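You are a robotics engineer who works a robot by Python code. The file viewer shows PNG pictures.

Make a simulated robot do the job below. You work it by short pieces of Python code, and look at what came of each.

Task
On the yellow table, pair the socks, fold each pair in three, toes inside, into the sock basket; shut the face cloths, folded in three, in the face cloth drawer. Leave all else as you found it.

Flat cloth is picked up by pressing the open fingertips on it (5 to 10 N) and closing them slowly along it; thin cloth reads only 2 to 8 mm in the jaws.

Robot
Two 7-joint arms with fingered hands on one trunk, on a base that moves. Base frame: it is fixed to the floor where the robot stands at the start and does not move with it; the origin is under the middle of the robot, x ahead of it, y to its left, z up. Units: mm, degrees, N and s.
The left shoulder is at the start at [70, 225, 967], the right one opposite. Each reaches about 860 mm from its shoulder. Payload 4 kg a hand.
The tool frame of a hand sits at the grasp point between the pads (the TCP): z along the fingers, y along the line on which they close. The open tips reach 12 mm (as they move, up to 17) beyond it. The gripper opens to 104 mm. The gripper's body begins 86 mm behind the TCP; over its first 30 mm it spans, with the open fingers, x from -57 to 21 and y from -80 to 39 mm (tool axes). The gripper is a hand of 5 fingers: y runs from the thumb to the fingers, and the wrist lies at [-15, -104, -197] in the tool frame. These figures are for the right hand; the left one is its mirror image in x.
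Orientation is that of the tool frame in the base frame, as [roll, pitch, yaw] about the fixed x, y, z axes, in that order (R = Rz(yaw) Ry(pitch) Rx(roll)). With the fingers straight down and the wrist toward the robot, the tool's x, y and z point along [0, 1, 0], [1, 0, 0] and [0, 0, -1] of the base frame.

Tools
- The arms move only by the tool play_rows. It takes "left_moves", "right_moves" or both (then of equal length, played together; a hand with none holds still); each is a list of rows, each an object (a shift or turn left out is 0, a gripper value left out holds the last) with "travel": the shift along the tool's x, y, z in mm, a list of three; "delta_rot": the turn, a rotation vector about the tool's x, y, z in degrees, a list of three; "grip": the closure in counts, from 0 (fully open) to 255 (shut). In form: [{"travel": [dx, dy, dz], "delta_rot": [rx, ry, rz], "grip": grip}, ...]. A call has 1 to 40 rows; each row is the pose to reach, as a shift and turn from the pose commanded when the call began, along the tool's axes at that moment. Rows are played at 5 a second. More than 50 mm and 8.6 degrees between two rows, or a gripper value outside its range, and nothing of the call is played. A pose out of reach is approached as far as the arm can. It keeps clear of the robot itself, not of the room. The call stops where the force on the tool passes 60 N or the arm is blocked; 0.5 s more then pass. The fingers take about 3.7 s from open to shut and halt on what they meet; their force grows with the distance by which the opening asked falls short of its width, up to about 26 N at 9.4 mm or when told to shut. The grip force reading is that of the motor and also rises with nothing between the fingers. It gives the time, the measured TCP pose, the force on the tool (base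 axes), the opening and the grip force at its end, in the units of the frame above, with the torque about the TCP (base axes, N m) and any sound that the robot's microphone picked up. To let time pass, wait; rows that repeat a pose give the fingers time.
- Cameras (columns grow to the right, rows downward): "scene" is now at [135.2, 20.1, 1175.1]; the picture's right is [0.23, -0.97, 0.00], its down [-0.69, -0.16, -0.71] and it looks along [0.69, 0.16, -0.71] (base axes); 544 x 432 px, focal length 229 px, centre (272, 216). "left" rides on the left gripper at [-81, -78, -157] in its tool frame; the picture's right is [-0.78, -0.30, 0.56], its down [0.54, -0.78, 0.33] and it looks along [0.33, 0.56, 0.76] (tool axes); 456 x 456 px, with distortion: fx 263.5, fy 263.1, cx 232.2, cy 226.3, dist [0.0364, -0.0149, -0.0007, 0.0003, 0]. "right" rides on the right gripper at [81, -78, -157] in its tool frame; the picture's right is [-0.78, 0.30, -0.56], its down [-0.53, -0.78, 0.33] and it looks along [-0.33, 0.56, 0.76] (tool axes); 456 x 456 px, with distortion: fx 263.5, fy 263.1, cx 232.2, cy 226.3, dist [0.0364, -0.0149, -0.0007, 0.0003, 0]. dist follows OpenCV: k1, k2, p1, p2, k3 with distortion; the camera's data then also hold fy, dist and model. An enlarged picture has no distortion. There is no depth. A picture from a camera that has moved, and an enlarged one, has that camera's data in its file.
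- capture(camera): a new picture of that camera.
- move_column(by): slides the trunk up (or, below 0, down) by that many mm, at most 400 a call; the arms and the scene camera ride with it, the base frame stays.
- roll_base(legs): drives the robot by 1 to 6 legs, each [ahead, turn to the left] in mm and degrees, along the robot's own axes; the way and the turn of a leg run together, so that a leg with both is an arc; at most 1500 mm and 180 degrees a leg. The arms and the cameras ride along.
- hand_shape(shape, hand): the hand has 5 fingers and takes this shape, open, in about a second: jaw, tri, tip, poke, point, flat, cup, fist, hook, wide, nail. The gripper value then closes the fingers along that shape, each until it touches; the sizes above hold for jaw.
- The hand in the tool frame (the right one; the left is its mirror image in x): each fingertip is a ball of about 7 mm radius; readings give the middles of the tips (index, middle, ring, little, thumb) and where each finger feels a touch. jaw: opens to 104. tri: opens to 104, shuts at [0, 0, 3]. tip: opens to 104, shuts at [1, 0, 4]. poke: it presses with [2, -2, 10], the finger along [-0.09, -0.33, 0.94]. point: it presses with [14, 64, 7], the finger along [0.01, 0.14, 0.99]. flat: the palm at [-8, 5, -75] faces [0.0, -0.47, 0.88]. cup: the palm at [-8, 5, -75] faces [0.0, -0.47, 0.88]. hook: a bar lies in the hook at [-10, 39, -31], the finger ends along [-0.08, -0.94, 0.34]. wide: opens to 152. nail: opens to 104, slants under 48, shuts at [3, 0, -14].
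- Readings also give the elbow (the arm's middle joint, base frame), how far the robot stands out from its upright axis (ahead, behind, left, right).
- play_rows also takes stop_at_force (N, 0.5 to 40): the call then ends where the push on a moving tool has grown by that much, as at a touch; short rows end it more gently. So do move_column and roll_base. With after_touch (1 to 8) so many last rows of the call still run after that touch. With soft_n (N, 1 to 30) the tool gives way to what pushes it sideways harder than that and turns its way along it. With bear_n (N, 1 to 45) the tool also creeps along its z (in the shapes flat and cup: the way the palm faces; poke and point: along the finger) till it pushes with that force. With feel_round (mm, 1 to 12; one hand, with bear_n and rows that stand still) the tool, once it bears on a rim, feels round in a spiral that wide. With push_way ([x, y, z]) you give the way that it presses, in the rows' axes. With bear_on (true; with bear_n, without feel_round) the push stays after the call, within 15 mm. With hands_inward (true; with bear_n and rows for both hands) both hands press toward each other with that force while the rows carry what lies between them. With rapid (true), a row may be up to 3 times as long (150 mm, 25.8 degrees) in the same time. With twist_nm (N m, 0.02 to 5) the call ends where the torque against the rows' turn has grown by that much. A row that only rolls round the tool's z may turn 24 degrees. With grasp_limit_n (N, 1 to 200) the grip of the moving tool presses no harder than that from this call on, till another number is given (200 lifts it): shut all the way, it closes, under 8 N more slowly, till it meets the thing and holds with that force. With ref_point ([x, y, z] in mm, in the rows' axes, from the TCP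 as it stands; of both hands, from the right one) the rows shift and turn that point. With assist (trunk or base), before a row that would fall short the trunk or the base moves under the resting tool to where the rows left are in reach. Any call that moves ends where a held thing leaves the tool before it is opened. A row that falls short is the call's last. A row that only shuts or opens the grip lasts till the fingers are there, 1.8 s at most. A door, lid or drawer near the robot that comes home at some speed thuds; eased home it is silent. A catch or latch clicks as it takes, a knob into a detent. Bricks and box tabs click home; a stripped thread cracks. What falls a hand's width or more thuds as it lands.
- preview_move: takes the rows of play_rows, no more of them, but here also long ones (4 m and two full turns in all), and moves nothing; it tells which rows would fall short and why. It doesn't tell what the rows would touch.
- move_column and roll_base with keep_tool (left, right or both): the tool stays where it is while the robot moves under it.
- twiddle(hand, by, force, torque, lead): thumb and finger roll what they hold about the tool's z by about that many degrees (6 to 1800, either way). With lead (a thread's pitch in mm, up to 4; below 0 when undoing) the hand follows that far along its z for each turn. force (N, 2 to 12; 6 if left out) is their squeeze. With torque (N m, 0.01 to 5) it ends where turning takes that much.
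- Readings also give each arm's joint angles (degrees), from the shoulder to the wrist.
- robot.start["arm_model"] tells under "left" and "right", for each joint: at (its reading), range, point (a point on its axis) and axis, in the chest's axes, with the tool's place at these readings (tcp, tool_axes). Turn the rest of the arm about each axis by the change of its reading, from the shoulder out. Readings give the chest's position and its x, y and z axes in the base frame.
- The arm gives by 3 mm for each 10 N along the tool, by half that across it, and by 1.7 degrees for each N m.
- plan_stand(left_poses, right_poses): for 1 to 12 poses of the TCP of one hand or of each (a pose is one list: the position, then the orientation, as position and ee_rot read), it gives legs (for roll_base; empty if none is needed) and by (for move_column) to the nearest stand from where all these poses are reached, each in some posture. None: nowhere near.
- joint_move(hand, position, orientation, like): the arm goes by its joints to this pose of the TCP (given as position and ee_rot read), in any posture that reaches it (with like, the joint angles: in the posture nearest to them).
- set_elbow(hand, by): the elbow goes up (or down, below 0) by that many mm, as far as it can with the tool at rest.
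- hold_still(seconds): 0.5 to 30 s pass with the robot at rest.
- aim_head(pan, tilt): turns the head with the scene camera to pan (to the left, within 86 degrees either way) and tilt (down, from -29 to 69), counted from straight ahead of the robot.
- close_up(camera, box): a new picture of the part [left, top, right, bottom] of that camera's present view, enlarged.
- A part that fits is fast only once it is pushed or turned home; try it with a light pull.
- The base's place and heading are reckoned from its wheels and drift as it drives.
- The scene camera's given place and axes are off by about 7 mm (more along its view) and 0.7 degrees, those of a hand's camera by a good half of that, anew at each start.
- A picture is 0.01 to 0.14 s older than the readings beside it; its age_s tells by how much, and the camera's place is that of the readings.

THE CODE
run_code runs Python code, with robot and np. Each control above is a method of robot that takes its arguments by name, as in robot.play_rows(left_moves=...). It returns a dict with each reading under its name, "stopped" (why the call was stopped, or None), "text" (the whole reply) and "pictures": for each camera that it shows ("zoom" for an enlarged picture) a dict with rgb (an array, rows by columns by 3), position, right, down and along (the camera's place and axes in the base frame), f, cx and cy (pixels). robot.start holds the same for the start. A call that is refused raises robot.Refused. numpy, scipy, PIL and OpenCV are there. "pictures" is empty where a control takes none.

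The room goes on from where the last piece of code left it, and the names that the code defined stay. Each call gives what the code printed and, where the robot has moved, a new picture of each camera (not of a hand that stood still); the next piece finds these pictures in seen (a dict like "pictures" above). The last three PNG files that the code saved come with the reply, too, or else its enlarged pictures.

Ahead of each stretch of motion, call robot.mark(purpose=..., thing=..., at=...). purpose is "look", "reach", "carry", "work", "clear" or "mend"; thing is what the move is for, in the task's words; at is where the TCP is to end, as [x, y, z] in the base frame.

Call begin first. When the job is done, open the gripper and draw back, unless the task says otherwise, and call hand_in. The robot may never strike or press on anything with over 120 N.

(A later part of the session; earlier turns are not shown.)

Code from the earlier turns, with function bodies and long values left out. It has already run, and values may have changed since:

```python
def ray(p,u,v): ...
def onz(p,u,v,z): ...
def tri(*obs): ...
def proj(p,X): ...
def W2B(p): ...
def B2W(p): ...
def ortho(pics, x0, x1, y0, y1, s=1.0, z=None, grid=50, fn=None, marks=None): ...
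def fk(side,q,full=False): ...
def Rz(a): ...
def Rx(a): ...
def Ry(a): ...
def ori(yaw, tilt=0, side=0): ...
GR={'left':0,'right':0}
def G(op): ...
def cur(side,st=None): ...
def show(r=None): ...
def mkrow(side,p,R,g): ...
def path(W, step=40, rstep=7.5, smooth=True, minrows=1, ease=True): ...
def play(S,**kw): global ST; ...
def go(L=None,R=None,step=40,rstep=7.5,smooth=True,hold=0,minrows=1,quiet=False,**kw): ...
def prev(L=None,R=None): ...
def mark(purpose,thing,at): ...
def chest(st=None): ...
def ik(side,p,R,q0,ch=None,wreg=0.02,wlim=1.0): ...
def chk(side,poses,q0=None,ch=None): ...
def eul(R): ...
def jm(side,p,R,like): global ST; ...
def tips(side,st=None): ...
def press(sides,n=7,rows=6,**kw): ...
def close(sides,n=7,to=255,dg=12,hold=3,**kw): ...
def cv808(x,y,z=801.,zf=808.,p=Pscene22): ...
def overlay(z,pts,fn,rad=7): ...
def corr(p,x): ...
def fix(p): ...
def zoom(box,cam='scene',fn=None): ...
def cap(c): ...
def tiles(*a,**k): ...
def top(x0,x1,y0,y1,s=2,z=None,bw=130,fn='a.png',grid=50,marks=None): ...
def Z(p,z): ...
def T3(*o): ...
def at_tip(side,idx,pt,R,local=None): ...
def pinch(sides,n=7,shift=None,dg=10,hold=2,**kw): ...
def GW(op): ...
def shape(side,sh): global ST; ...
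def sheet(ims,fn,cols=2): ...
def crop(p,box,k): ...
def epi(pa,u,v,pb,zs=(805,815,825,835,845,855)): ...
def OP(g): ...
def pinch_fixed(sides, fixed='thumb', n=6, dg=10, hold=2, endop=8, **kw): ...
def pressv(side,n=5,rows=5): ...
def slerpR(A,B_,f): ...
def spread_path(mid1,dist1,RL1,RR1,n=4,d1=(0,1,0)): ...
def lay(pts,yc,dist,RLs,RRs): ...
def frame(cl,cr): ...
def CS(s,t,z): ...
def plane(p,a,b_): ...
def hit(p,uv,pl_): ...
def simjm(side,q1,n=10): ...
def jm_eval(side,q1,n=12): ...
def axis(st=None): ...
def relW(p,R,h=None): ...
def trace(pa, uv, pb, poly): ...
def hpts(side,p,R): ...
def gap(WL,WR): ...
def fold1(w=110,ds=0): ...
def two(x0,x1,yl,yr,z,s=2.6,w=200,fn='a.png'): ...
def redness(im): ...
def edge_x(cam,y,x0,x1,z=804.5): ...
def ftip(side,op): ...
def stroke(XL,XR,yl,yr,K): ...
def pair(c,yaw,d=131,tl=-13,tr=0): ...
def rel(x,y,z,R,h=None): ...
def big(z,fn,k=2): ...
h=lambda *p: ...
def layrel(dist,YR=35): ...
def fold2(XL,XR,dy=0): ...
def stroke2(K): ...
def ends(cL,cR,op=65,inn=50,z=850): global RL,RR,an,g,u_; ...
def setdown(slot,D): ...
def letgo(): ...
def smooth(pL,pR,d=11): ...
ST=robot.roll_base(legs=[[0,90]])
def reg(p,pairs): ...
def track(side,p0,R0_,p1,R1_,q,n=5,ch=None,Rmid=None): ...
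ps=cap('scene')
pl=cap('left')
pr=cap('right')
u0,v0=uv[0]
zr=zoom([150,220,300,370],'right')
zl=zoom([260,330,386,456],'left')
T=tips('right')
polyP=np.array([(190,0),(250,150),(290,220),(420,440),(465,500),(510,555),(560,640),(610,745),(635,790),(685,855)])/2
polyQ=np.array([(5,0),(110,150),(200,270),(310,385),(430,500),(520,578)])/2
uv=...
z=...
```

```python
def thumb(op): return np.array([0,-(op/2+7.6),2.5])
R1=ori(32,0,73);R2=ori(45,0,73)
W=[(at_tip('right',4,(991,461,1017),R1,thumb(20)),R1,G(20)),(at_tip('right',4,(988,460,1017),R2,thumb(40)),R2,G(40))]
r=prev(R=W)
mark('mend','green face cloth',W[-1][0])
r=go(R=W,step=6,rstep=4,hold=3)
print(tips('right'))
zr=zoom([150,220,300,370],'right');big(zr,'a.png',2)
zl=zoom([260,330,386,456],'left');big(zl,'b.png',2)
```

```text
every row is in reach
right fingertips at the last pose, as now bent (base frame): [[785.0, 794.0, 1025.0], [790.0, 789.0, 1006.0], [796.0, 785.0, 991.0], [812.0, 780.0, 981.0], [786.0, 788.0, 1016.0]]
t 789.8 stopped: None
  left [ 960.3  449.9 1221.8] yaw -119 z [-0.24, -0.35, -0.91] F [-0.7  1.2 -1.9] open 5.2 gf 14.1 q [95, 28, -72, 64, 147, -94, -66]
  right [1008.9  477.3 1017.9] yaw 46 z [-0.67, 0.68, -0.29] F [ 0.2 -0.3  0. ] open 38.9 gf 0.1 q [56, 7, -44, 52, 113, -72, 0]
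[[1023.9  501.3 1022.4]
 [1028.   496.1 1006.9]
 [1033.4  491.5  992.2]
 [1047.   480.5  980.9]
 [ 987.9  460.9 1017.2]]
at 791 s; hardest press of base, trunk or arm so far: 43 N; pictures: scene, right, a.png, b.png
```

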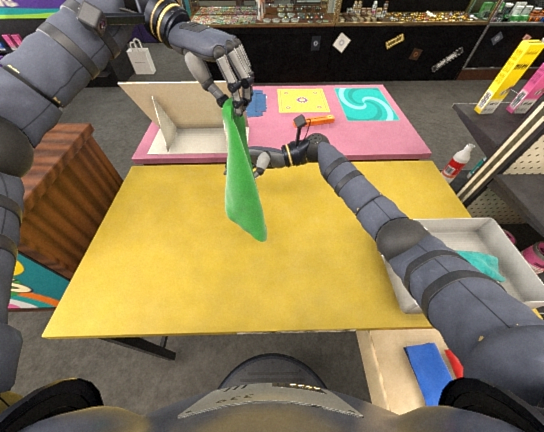

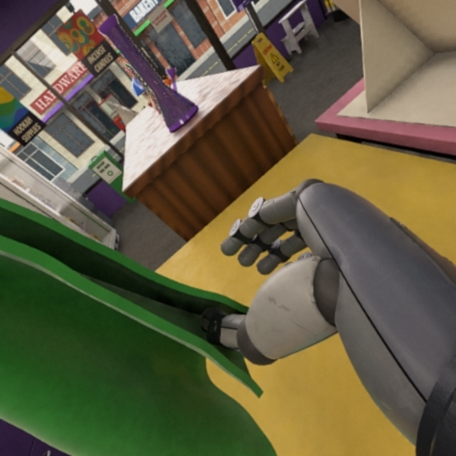

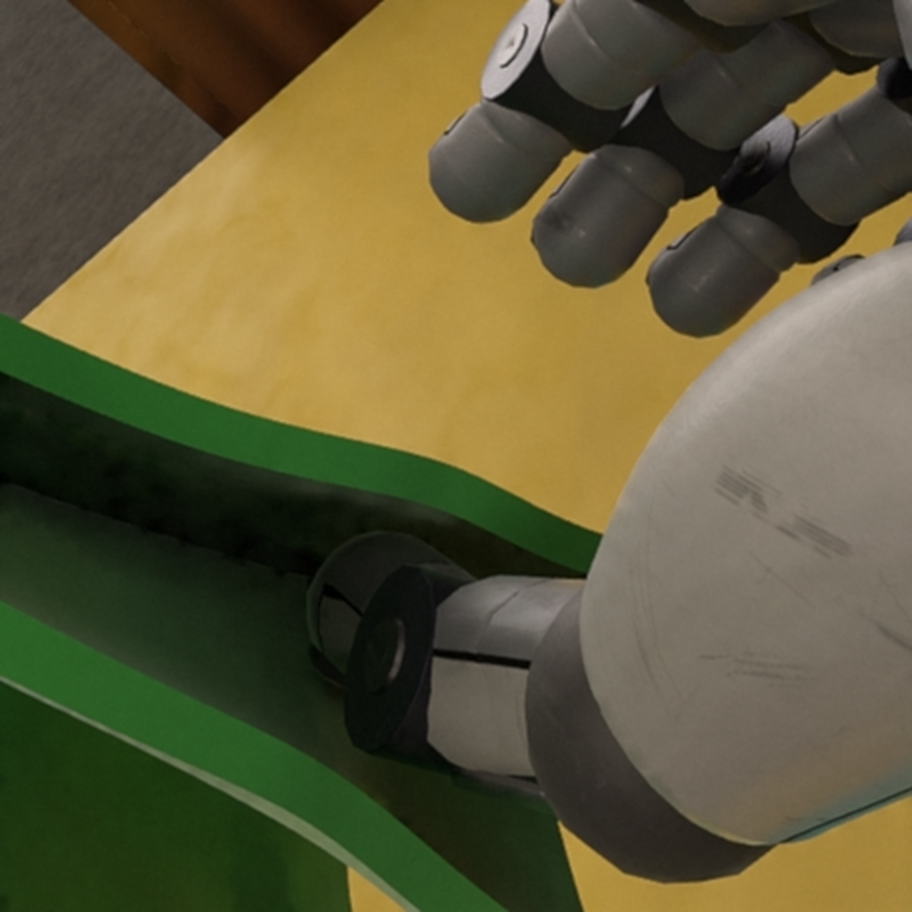

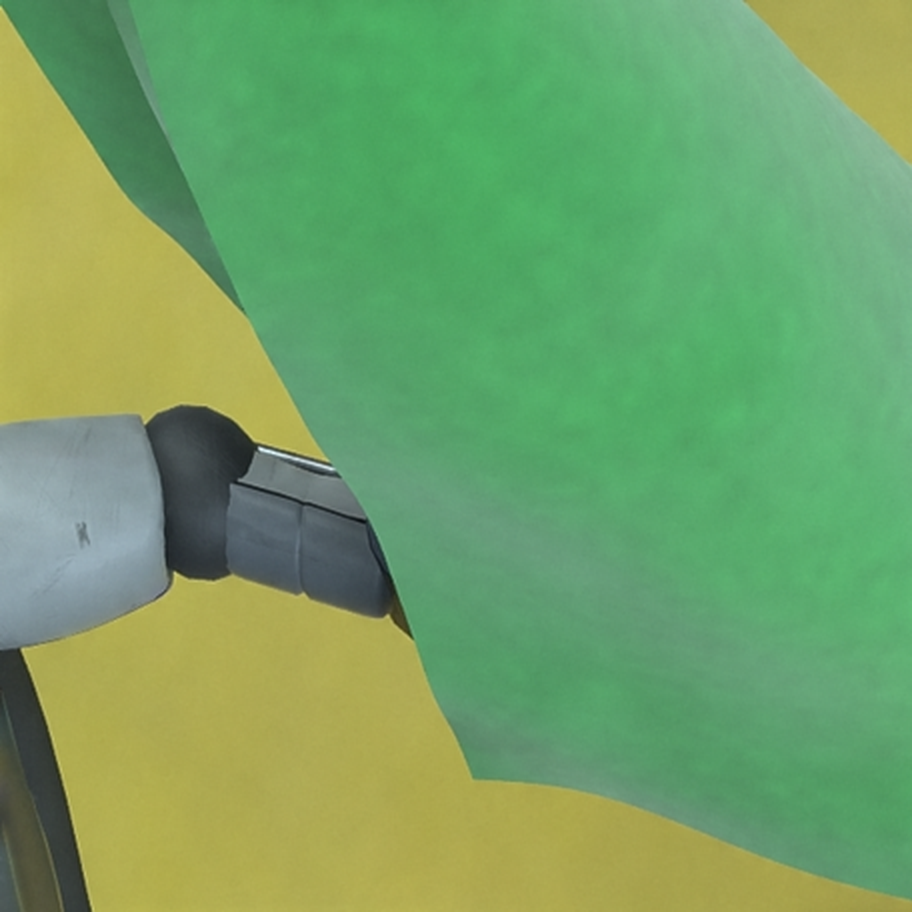

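```python
S=[]
gs=list(np.linspace(GR['right'],255,11)[1:])+[255]*2
for i,g_ in enumerate(gs):
    f=min(1,(i+1)/10);Rk=ori(45-7*f,0,73);op=max(OP(g_)+2,5)
    S.append((at_tip('right',4,(988+3*f,460,1017),Rk,thumb(min(op,39))),Rk,g_))
mark('reach','green face cloth',S[-1][0])
r=play({'right':S},grasp_limit_n=14);show(r)
print(tips('right'))
zr=zoom([150,220,300,370],'right');big(zr,'a.png',2)
zl=zoom([260,330,386,456],'left');big(zl,'b.png',2)
```

```text
t 793.6 stopped: None
  left [ 960.2  450.  1221.8] yaw -119 z [-0.24, -0.35, -0.91] F [-0.7  1.  -2.1] open 5.2 gf 13.9 q [95, 28, -72, 64, 147, -94, -66]
  right [1000.3  465.3 1017.8] yaw 38 z [-0.59, 0.75, -0.3] F [ 0.1 -1.4 -0.4] open 0.0 gf 14.4 q [52, 14, -46, 66, 111, -63, 8]
[[1000.1  473.5 1021.5]
 [1002.3  468.7 1005.6]
 [1004.9  459.2  992.2]
 [1016.5  447.4  980.2]
 [ 990.2  461.9 1016.5]]
at 794 s; hardest press of base, trunk or arm so far: 43 N; pictures: scene, right, a.png, b.png
```

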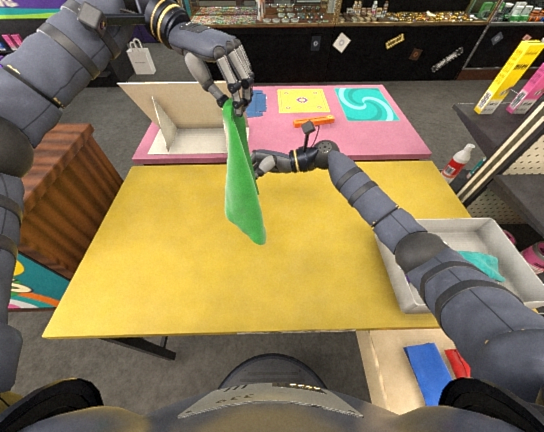

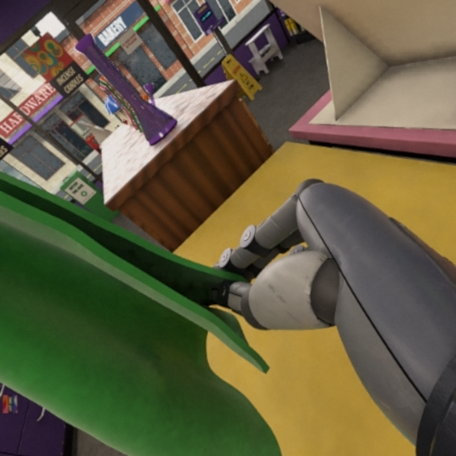

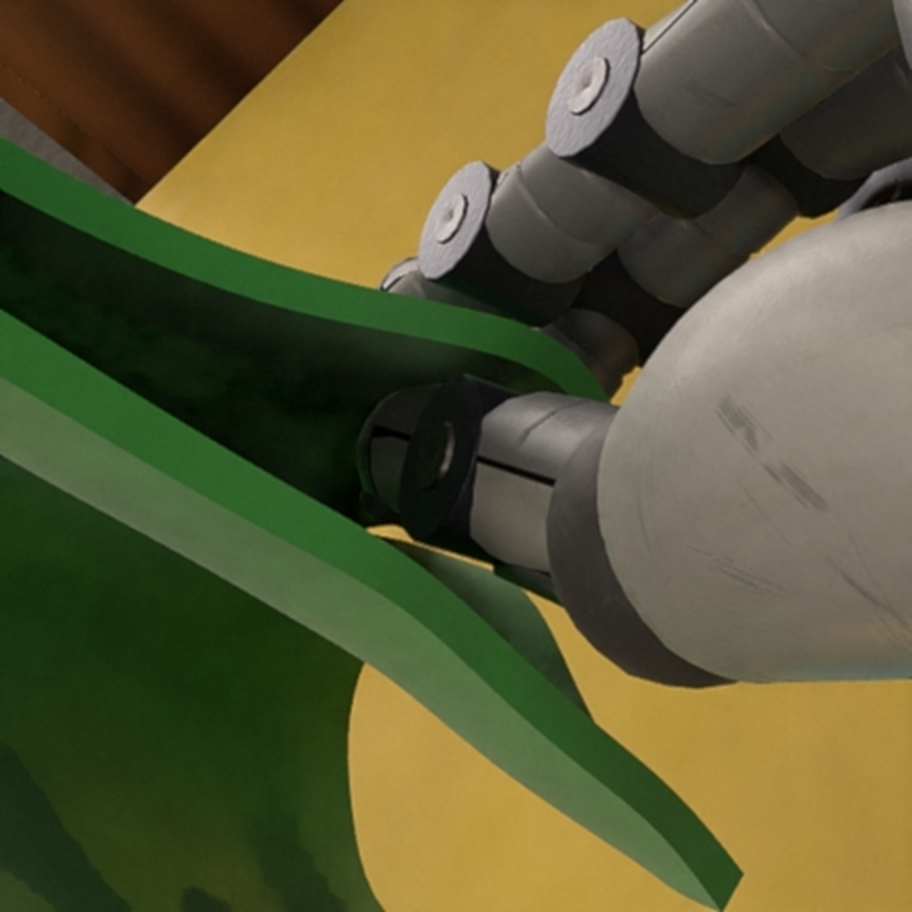

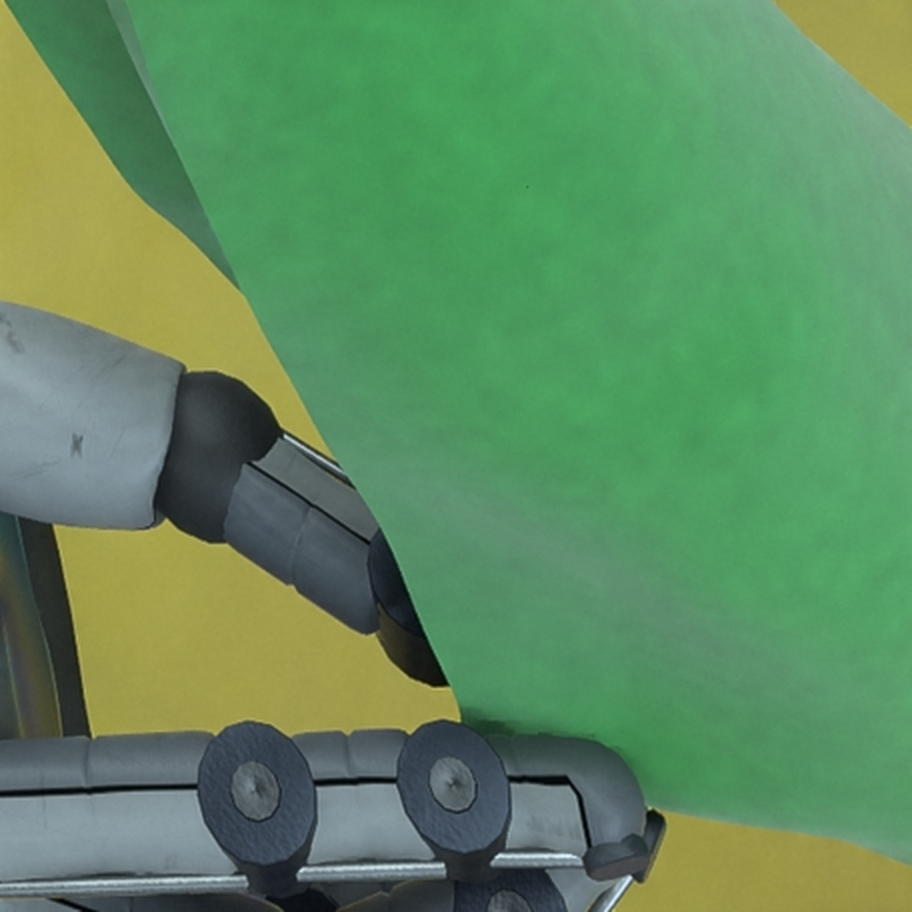

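```python
print(ST['text'])
print([k for k in ST.keys()])
zr=zoom([195,250,271,326],'right');big(zr,'a.png',2)
zl=zoom([300,380,376,456],'left');big(zl,'b.png',2)
T=tips('right')
print(proj(zr,[W2B(t) for t in T])[0]*2)
print(proj(zl,[W2B(t) for t in T])[0]*2)
```

```text
clock: 793.6
left_position: [753.6, 746.0, 1221.8]
left_ee_rot: [155.0, 2.7, -9.7]
left_ft_force: [-1.0, 0.7, -2.1]
left_mean force: [-0.94, 0.83, -2.06]
left_wrist_torque: [-0.38, -0.1, 0.17]
left_opening: 5.2
left_grasp_force: 13.9
left_shape: jaw
left_fingertips: [[-6.1, 12.1, 3.1], [10.3, 7.3, 2.3], [28.2, 5.2, 1.5], [42.7, 6.6, -12.0], [-2.4, -2.2, 0.5]]
left_joint angles: [95.2, 28.4, -72.2, 64.1, 146.7, -94.0, -66.1]
left_elbow: [521.0, 987.0, 1250.0]
right_position: [786.2, 773.9, 1017.8]
right_ee_rot: [-179.7, -72.6, 147.7]
right_ft_force: [0.6, -1.3, -0.4]
right_mean force: [0.59, -1.39, -0.35]
right_wrist_torque: [0.0, 0.28, 0.33]
right_opening: 0.0
right_grasp_force: 14.4
right_shape: jaw
right_fingertips: [[5.5, 4.9, 5.1], [-11.2, 3.7, 4.9], [-26.7, -0.1, 0.3], [-43.1, 1.7, -11.8], [-0.2, -10.0, 3.8]]
right_joint angles: [51.6, 14.0, -45.5, 66.3, 111.3, -62.7, 7.8]
right_elbow: [689.0, 352.0, 1027.0]
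right joints allow a turn about the tool's z of: [110.0, -50.0]
trunk travel left (down, up): [-711.0, 229.0]
robot x, y, heading: [281.9, 526.2, 17.8]
stands out: [680.0, 270.0, 440.0, 370.0]
chest position: [283.7, 526.4, 1217.0]
chest axes: [[0.9512, 0.3084, -0.0002], [-0.3084, 0.9512, 0.0], [0.0002, 0.0001, 1.0]]
head pan, tilt: [0.1, 52.0]
hardest press of base, trunk or arm so far: 43 N
['stopped', 'text', 'clock', 'left_position', 'left_ee_rot', 'left_ft_force', 'left_mean force', 'left_wrist_torque', 'left_opening', 'left_grasp_force', 'left_shape', 'left_fingertips', 'left_joint angles', 'left_elbow', 'right_position', 'right_ee_rot', 'right_ft_force', 'right_mean force', 'right_wrist_torque', 'right_opening', 'right_grasp_force', 'right_shape', 'right_fingertips', 'right_joint angles', 'right_elbow', "right joints allow a turn about the tool's z of", 'trunk travel left (down, up)', 'robot x, y, heading', 'stands out', 'chest position', 'chest axes', 'head pan, tilt', 'hardest press of base, trunk or arm so far', 'pictures']
[[ 315.4  195.4]
 [ 519.6  339. ]
 [ 733.2  494.4]
 [1058.5  559.2]
 [ 322.5  453. ]]
[[469.  646.5]
 [484.1 670.2]
 [443.8 638.6]
 [320.7 661.6]
 [461.6 443.1]]
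at 795 s; hardest press of base, trunk or arm so far: 43 N; pictures: a.png, b.png
```

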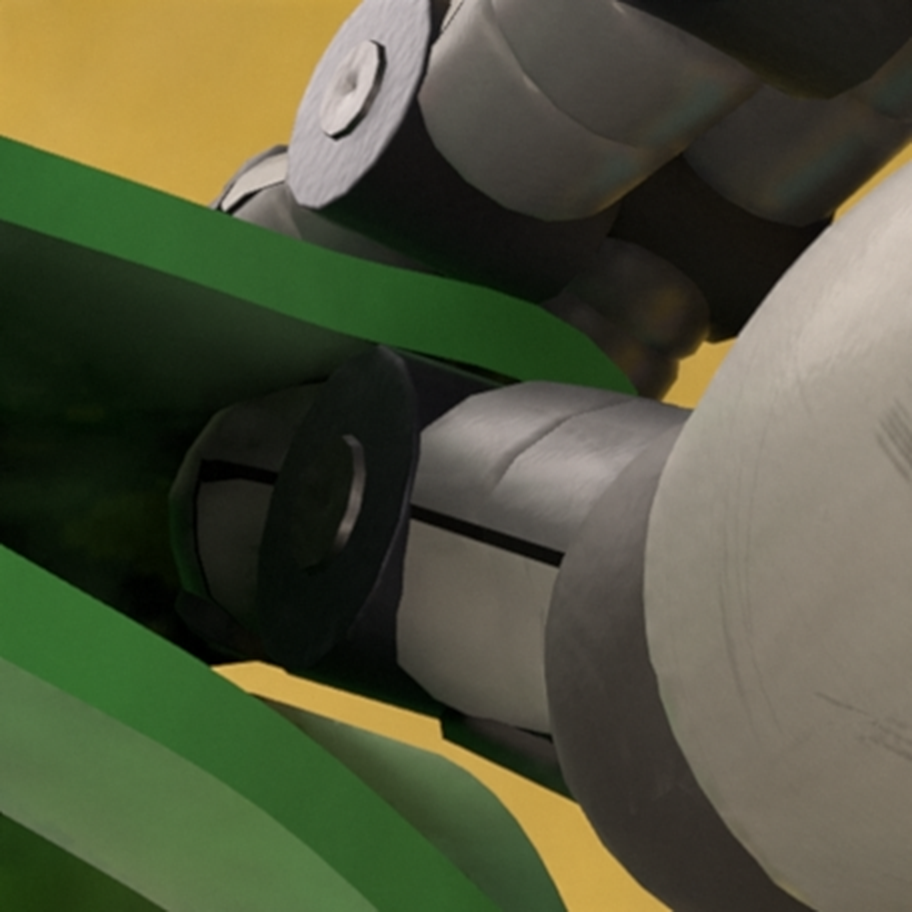

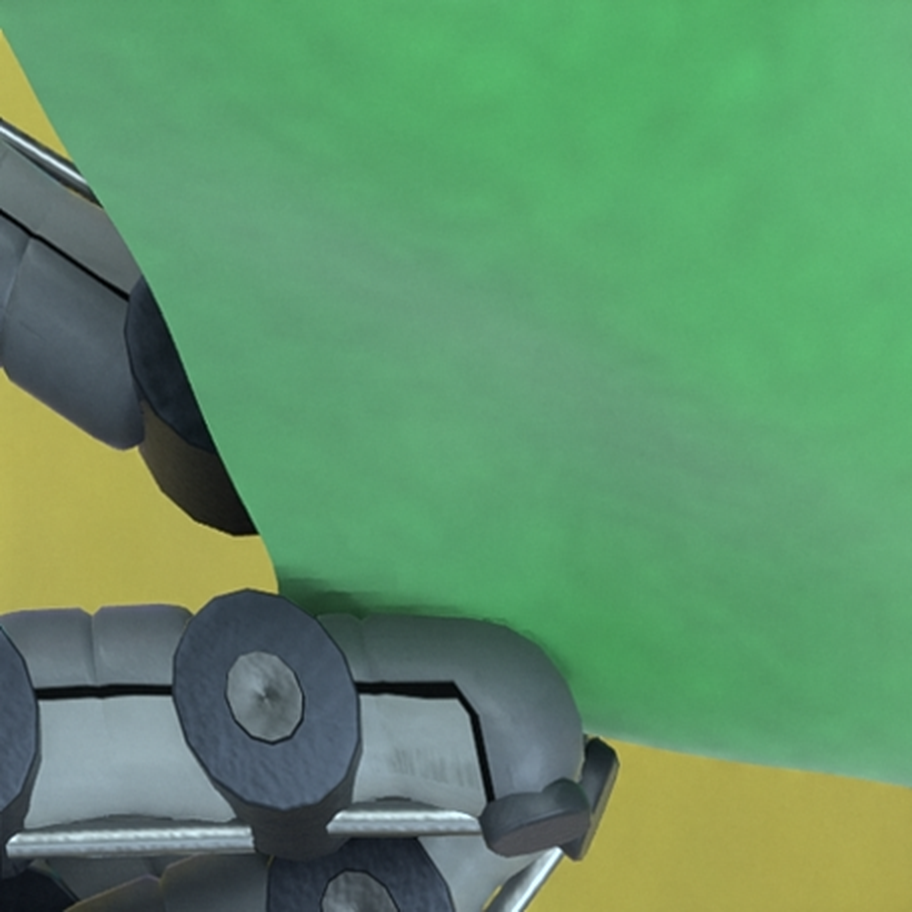

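```python
a_,h_=axis();print(a_,h_)
mid,_=rel(614,35,1090,np.eye(3)); RL1,RR1=ori(h_-6,28),ori(h_+6,28)
WL,WR=spread_path(mid,214,RL1,RR1,d1=Rz(h_)@[0,1,0])
for a,b in zip(WL,WR): print(a[0],b[0])
gap(WL,WR)
r=prev(WL,WR)
```

```text
[442.1 401.1   0. ] -1.8000000000000007
[ 980.8  473.9 1212.2] [1017.9  421.  1012.5]
[1006.   509.3 1181.1] [1031.1  365.2 1028.7]
[1034.3  527.8 1131.2] [1041.1  326.3 1063.7]
[1060.2  523.8 1090. ] [1053.5  309.9 1090. ]
gap,dist [(123, 210), (121, 210), (122, 210), (126, 210), (133, 210), (144, 210), (157, 210), (168, 211), (171, 211), (176, 211), (181, 212), (155, 213), (121, 213), (86, 214), (51, 215), (33, 214)]
every row is in reach
left fingertips at the last pose, as now bent (base frame): [[836.0, 846.0, 1092.0], [828.0, 862.0, 1092.0], [821.0, 878.0, 1092.0], [814.0, 891.0, 1104.0], [822.0, 847.0, 1088.0]]
right fingertips at the last pose, as now bent (base frame): [[892.0, 653.0, 1088.0], [898.0, 637.0, 1087.0], [899.0, 620.0, 1090.0], [902.0, 603.0, 1101.0], [884.0, 642.0, 1082.0]]
at 795 s; hardest press of base, trunk or arm so far: 43 N; pictures: scene
```

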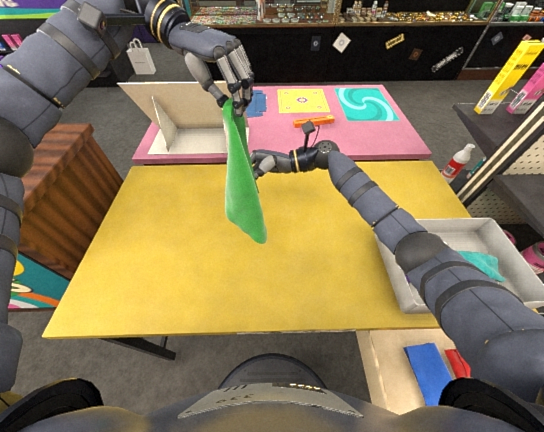

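```python
mark('work','green face cloth',WR[-1][0])
r=go(L=WL,R=WR,step=28,hold=1)
for s in ('left','right'):
    f=np.array(ST[s+'_fingertips']);print(s,np.linalg.norm(f[0]-f[4]),np.linalg.norm(f[1]-f[4]))
ps=cap('scene');uv,_=proj(ps,[W2B([1056,417,1000])]);u0,v0=uv[0]
z=zoom([int(u0-90),int(v0-72),int(u0+90),int(v0+72)],'scene');big(z,'c.png',2)
```

```text
t 798.4 stopped: None
  left [1059.7  524.1 1090.7] yaw -8 z [0.47, -0.06, -0.88] F [-1.1 -1.4  1.1] open 5.1 gf 13.9 q [89, 48, -89, 118, 27, -67, 78]
  right [1054.   309.3 1089.9] yaw 4 z [0.47, 0.03, -0.88] F [-1.6  1.5 -0.1] open 0.0 gf 13.8 q [68, 33, -65, 115, 18, -81, 64]
left 15.695222202950807 17.133884556632218
right 13.953135848260061 17.266151858477325
at 799 s; hardest press of base, trunk or arm so far: 43 N; pictures: scene, right, left, c.png
```

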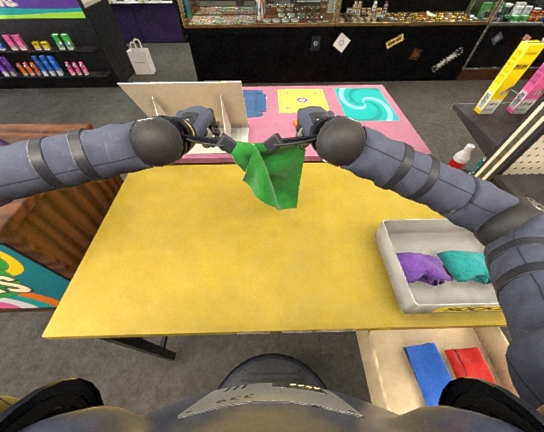

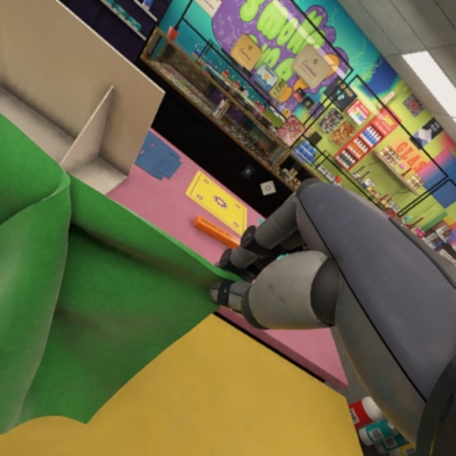

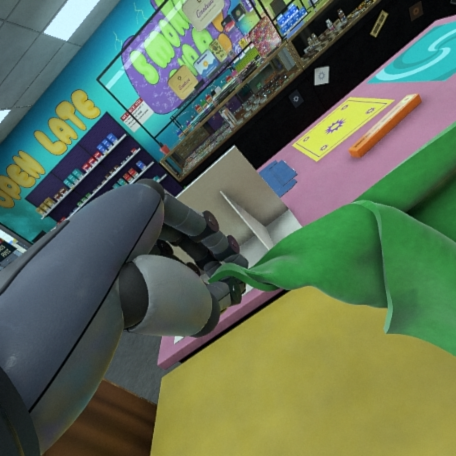

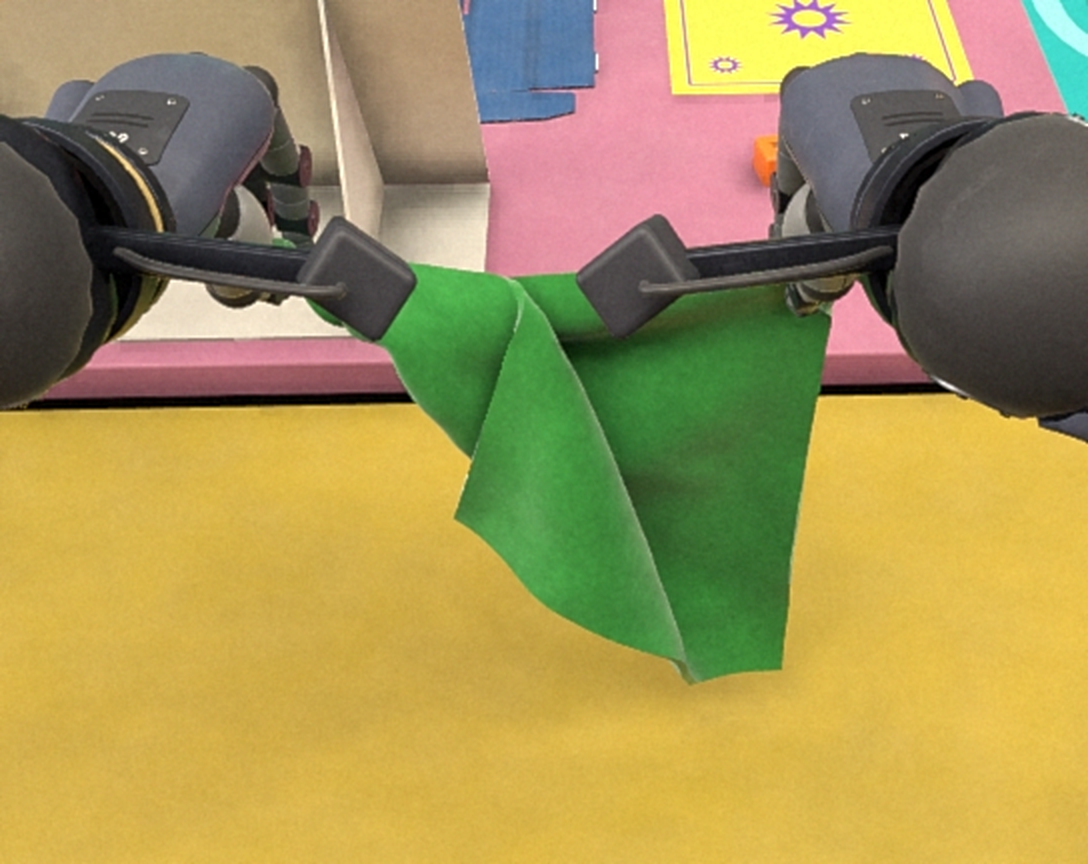

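```python
zl=zoom([190,110,456,376],'left');big(zl,'a.png',2)
zr=zoom([0,90,300,390],'right');big(zr,'b.png',2)
zl2=zoom([195,225,295,325],'left');big(zl2,'c.png',2)
print(tips('left'));print(B2W(zl['position']),B2W(zr['position']))
```

```text
[[1070.3  515.6 1092.1]
 [1071.7  533.7 1092.9]
 [1068.7  551.3 1092. ]
 [1065.5  566.3 1104.6]
 [1057.8  524.6 1088.9]]
[ 907.6  461.6 1192.5] [ 906.2  380.1 1191.6]
at 800 s; hardest press of base, trunk or arm so far: 43 N; pictures: a.png, b.png, c.png
```

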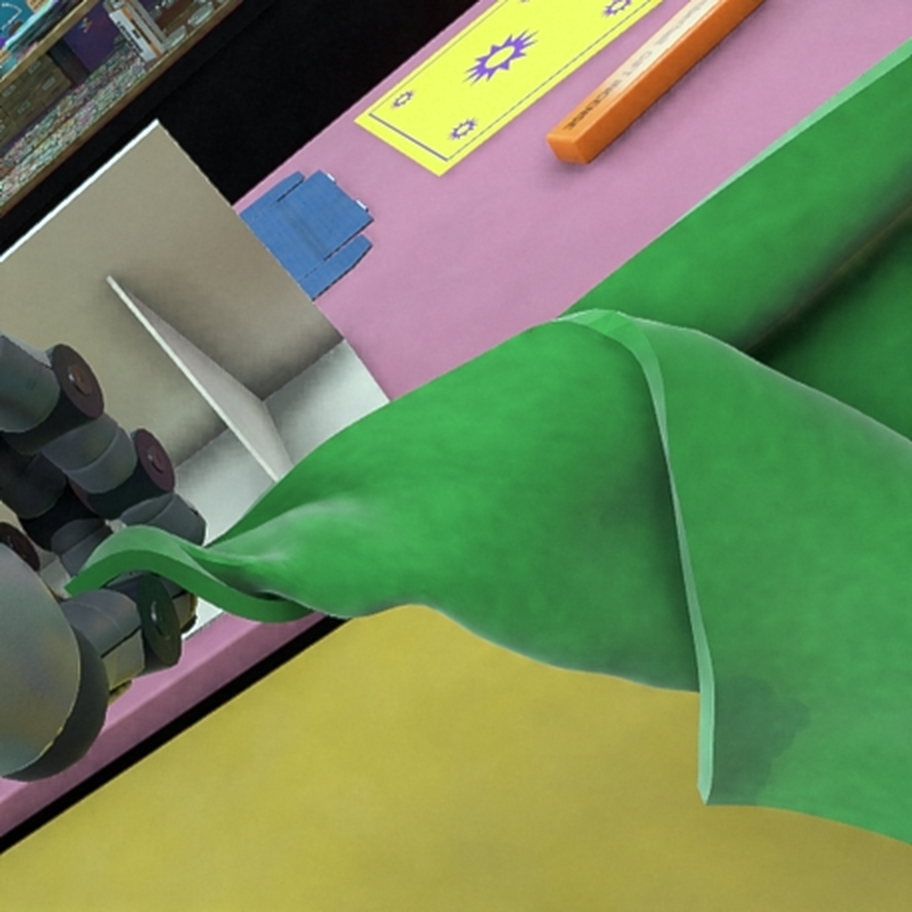

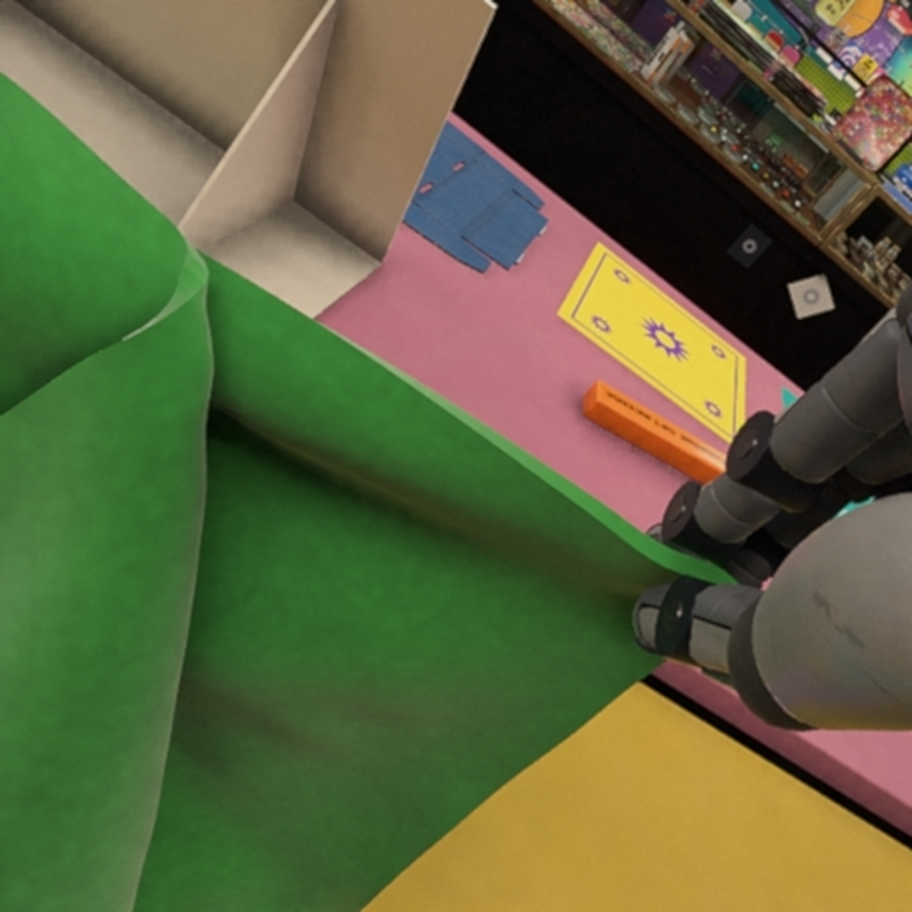

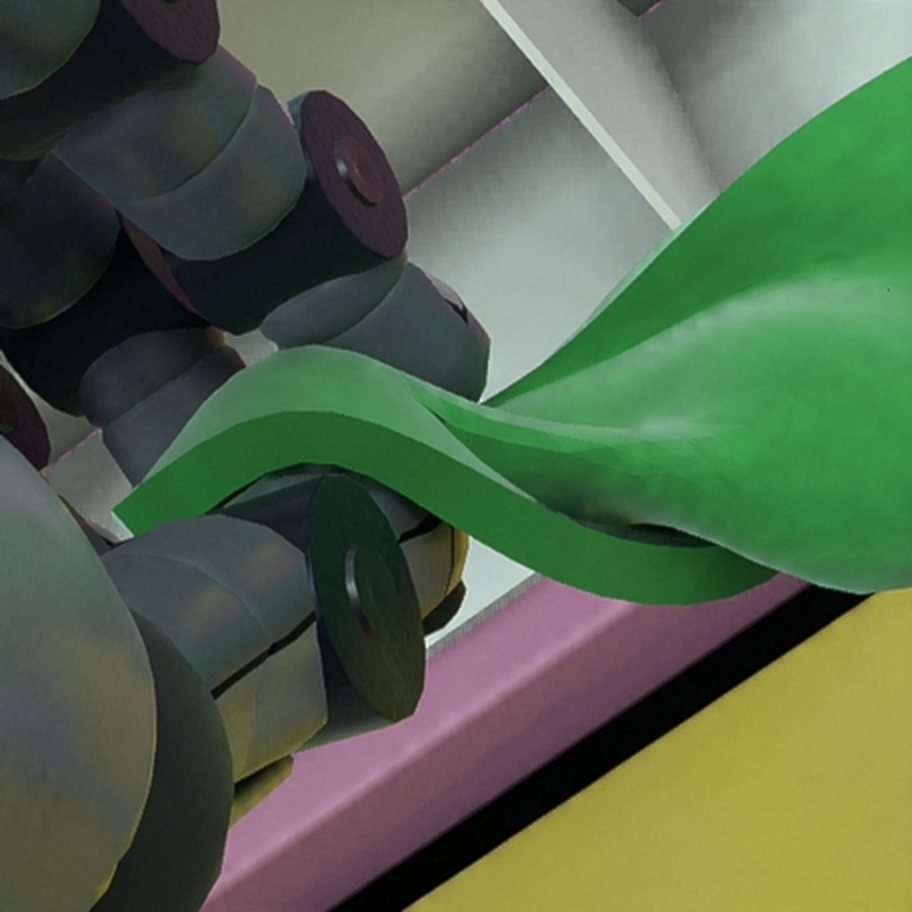

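```python
import linecache,re
keys=[k for k in linecache.cache if 'code' in k and len(k)<14]
keys.sort(key=lambda k:int(re.findall(r'\d+',k)[0]) if re.findall(r'\d+',k) else -1)
print(keys[-5:])
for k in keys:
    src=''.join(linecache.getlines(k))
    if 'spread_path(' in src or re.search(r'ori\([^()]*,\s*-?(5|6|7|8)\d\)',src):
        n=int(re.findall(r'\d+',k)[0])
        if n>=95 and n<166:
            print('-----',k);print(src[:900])
```

```text
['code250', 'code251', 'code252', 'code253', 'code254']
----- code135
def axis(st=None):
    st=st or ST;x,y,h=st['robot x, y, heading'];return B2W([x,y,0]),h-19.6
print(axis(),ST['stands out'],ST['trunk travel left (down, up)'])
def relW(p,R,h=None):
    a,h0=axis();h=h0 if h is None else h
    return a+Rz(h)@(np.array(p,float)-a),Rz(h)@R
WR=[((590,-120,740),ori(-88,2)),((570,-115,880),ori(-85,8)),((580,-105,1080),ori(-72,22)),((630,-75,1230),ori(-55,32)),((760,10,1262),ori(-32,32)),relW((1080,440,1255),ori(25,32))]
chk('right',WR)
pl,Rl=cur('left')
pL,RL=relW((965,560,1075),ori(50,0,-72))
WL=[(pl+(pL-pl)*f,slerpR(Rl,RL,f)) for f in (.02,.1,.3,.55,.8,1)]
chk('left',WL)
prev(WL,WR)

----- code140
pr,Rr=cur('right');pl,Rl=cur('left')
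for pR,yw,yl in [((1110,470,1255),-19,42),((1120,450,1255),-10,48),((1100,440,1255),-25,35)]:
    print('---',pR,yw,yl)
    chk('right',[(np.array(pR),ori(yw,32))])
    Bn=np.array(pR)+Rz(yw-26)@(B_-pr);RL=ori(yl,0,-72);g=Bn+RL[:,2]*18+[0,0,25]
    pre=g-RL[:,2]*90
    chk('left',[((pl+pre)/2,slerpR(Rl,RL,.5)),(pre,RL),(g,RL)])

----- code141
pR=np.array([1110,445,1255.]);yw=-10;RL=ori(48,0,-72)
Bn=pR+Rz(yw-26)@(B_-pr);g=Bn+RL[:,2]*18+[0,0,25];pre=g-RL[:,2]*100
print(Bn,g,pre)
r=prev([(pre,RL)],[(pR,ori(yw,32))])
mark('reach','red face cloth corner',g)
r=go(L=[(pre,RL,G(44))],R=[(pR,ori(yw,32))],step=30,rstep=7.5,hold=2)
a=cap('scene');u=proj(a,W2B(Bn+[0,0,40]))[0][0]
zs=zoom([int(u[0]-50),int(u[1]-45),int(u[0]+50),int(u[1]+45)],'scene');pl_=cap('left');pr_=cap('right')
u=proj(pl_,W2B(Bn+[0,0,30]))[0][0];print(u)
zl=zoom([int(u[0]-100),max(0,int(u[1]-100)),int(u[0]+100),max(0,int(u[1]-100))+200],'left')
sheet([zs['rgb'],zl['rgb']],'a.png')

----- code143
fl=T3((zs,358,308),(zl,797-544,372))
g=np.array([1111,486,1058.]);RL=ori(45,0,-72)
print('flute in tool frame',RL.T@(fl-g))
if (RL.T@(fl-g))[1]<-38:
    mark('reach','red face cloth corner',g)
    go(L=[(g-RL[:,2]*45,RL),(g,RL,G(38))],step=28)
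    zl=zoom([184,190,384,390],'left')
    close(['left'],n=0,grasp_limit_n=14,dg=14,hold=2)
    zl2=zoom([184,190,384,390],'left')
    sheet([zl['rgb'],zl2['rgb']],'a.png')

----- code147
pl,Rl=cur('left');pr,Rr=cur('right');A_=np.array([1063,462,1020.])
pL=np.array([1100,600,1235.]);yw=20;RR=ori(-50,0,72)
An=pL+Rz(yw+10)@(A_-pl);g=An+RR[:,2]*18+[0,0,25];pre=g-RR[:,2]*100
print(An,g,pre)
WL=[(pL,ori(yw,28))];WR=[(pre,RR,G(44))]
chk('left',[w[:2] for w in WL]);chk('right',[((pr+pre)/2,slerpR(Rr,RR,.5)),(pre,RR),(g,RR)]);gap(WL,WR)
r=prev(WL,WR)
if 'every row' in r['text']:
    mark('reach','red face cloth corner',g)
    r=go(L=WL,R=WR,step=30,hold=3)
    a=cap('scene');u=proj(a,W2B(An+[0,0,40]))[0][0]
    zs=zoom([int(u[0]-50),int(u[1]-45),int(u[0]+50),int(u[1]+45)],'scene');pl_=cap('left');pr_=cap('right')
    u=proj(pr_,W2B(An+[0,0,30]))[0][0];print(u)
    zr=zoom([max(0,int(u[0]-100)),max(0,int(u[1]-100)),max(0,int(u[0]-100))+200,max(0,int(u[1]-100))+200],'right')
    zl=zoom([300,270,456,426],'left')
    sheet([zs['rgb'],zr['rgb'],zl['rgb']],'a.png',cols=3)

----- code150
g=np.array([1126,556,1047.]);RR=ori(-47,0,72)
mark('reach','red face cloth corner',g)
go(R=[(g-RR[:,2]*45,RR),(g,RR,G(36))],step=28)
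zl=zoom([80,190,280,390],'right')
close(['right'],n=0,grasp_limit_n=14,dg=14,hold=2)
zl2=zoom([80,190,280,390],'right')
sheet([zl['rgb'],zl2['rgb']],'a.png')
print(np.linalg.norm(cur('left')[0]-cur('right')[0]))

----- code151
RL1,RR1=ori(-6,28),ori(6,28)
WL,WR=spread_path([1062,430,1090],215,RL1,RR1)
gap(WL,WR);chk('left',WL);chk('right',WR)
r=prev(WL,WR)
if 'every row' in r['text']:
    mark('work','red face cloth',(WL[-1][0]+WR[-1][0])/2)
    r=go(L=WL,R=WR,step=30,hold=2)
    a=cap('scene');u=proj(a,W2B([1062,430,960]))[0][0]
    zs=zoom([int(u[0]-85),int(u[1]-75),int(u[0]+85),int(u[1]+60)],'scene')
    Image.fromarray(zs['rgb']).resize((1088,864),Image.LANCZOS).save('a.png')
at 800 s; hardest press of base, trunk or arm so far: 43 N; pictures: none, as the robot has not moved
```

```python
pl,Rl=cur('left');pr,Rr=cur('right')
fR=(np.array([1085,345,1238.]),ori(-8,28));fL=(np.array([1000,520,1085.]),ori(45,0,-72))
WR=[((1060,315,1150),Rr,255),((1070,322,1200),slerpR(Rr,fR[1],.4),255),((1080,335,1230),slerpR(Rr,fR[1],.8),255),(*fR,255)]
WL=[((1056,522,1125),Rl,255),((1048,532,1140),slerpR(Rl,fL[1],.15),G(30)),((1025,548,1120),slerpR(Rl,fL[1],.55),G(42)),(*fL,G(42))]
gap(WL,WR);r=prev(L=WL,R=WR)
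if 'every row' in r['text']:
    mark('mend','green face cloth',fL[0])
    go(L=WL,R=WR,step=22,rstep=7.5,hold=6)
    a=cap('scene');u0=proj(a,W2B(fR[0]-[0,0,160]))[0][0]
    zs=zoom([int(u0[0]-60),max(0,int(u0[1]-80)),int(u0[0]+60),int(u0[1]+70)],'scene');big(zs,'a.png')
```

```text
gap,dist [(30, 212), (29, 209), (31, 209), (33, 210), (36, 213), (39, 215), (43, 218), (50, 222), (61, 229), (75, 236), (89, 243), (100, 247), (110, 249), (120, 250), (130, 249), (140, 248), (145, 248)]
every row is in reach
left fingertips at the last pose, as now bent (base frame): [[777.0, 833.0, 1089.0], [771.0, 835.0, 1073.0], [763.0, 833.0, 1058.0], [748.0, 842.0, 1048.0], [768.0, 823.0, 1084.0]]
right fingertips at the last pose, as now bent (base frame): [[912.0, 695.0, 1236.0], [914.0, 678.0, 1235.0], [912.0, 662.0, 1238.0], [911.0, 645.0, 1249.0], [901.0, 687.0, 1230.0]]
t 805.4 stopped: None
  left [ 999.6  520.5 1084.9] yaw 46 z [0.67, -0.68, -0.31] F [-1.4 -0.9 -0.6] open 41.3 gf 0.1 q [57, 56, -73, 134, -3, -72, 159]
  right [1085.   344.3 1237.7] yaw -8 z [0.46, -0.06, -0.89] F [ 0.2 -1.   1.1] open 0.0 gf 14.1 q [88, 16, -62, 96, 26, -99, 63]
at 806 s; hardest press of base, trunk or arm so far: 43 N; pictures: scene, right, left, a.png
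```

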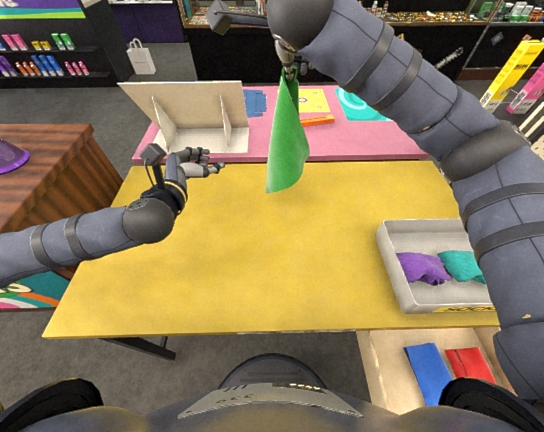

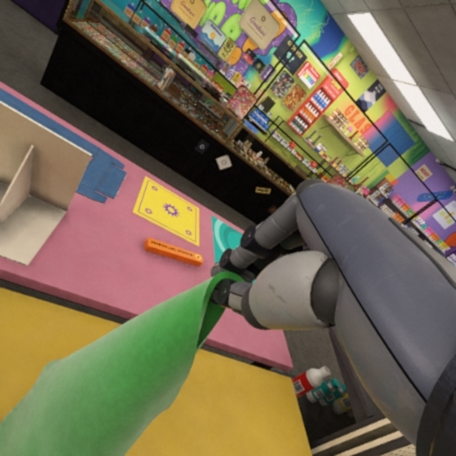

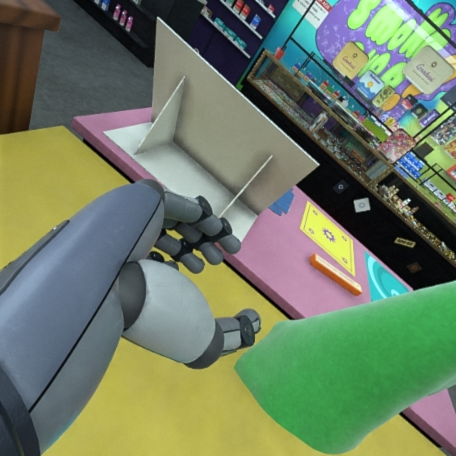

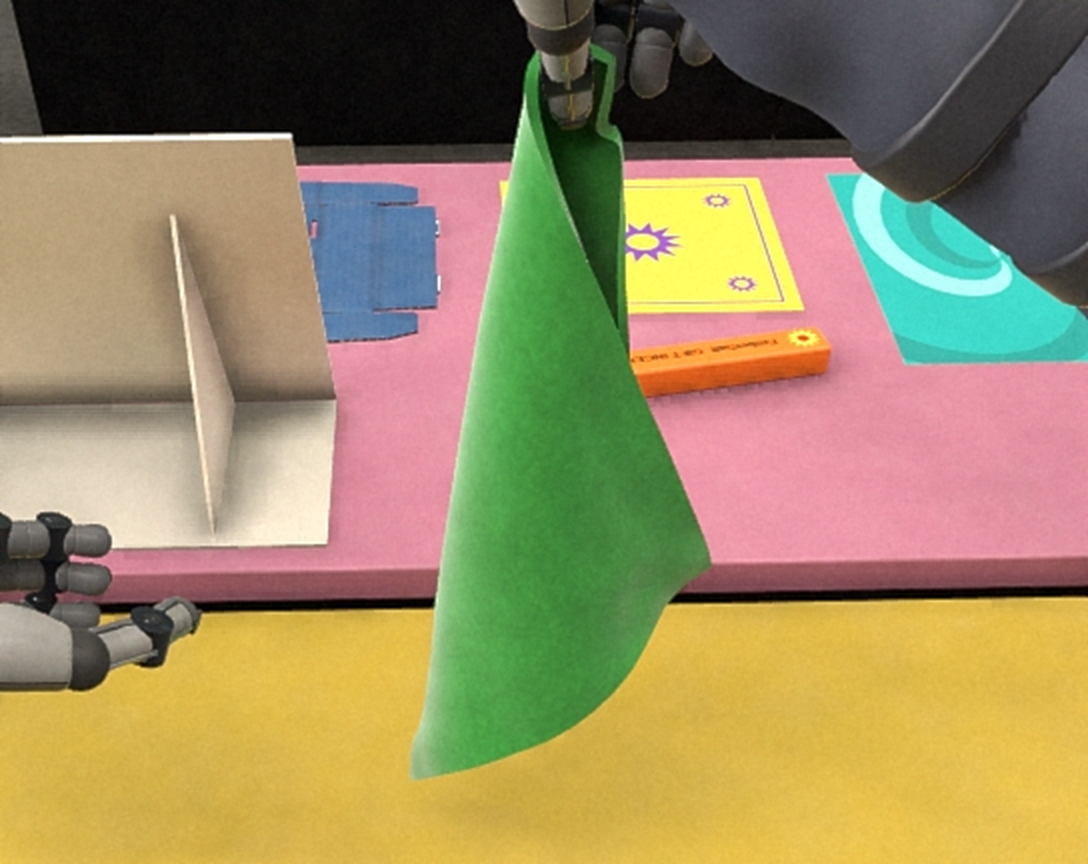

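```python
zl=zoom([216,216,456,456],'left');big(zl,'a.png',2)
zr=zoom([0,206,250,456],'right');big(zr,'b.png',2)
print(B2W(zl['position']),B2W(zr['position']),B2W(zs['position']))
```

```text
[ 857.6  553.9 1211.8] [ 956.   444.2 1340.4] [ 560.9  393.8 1424.8]
at 809 s; hardest press of base, trunk or arm so far: 43 N; pictures: a.png, b.png
```

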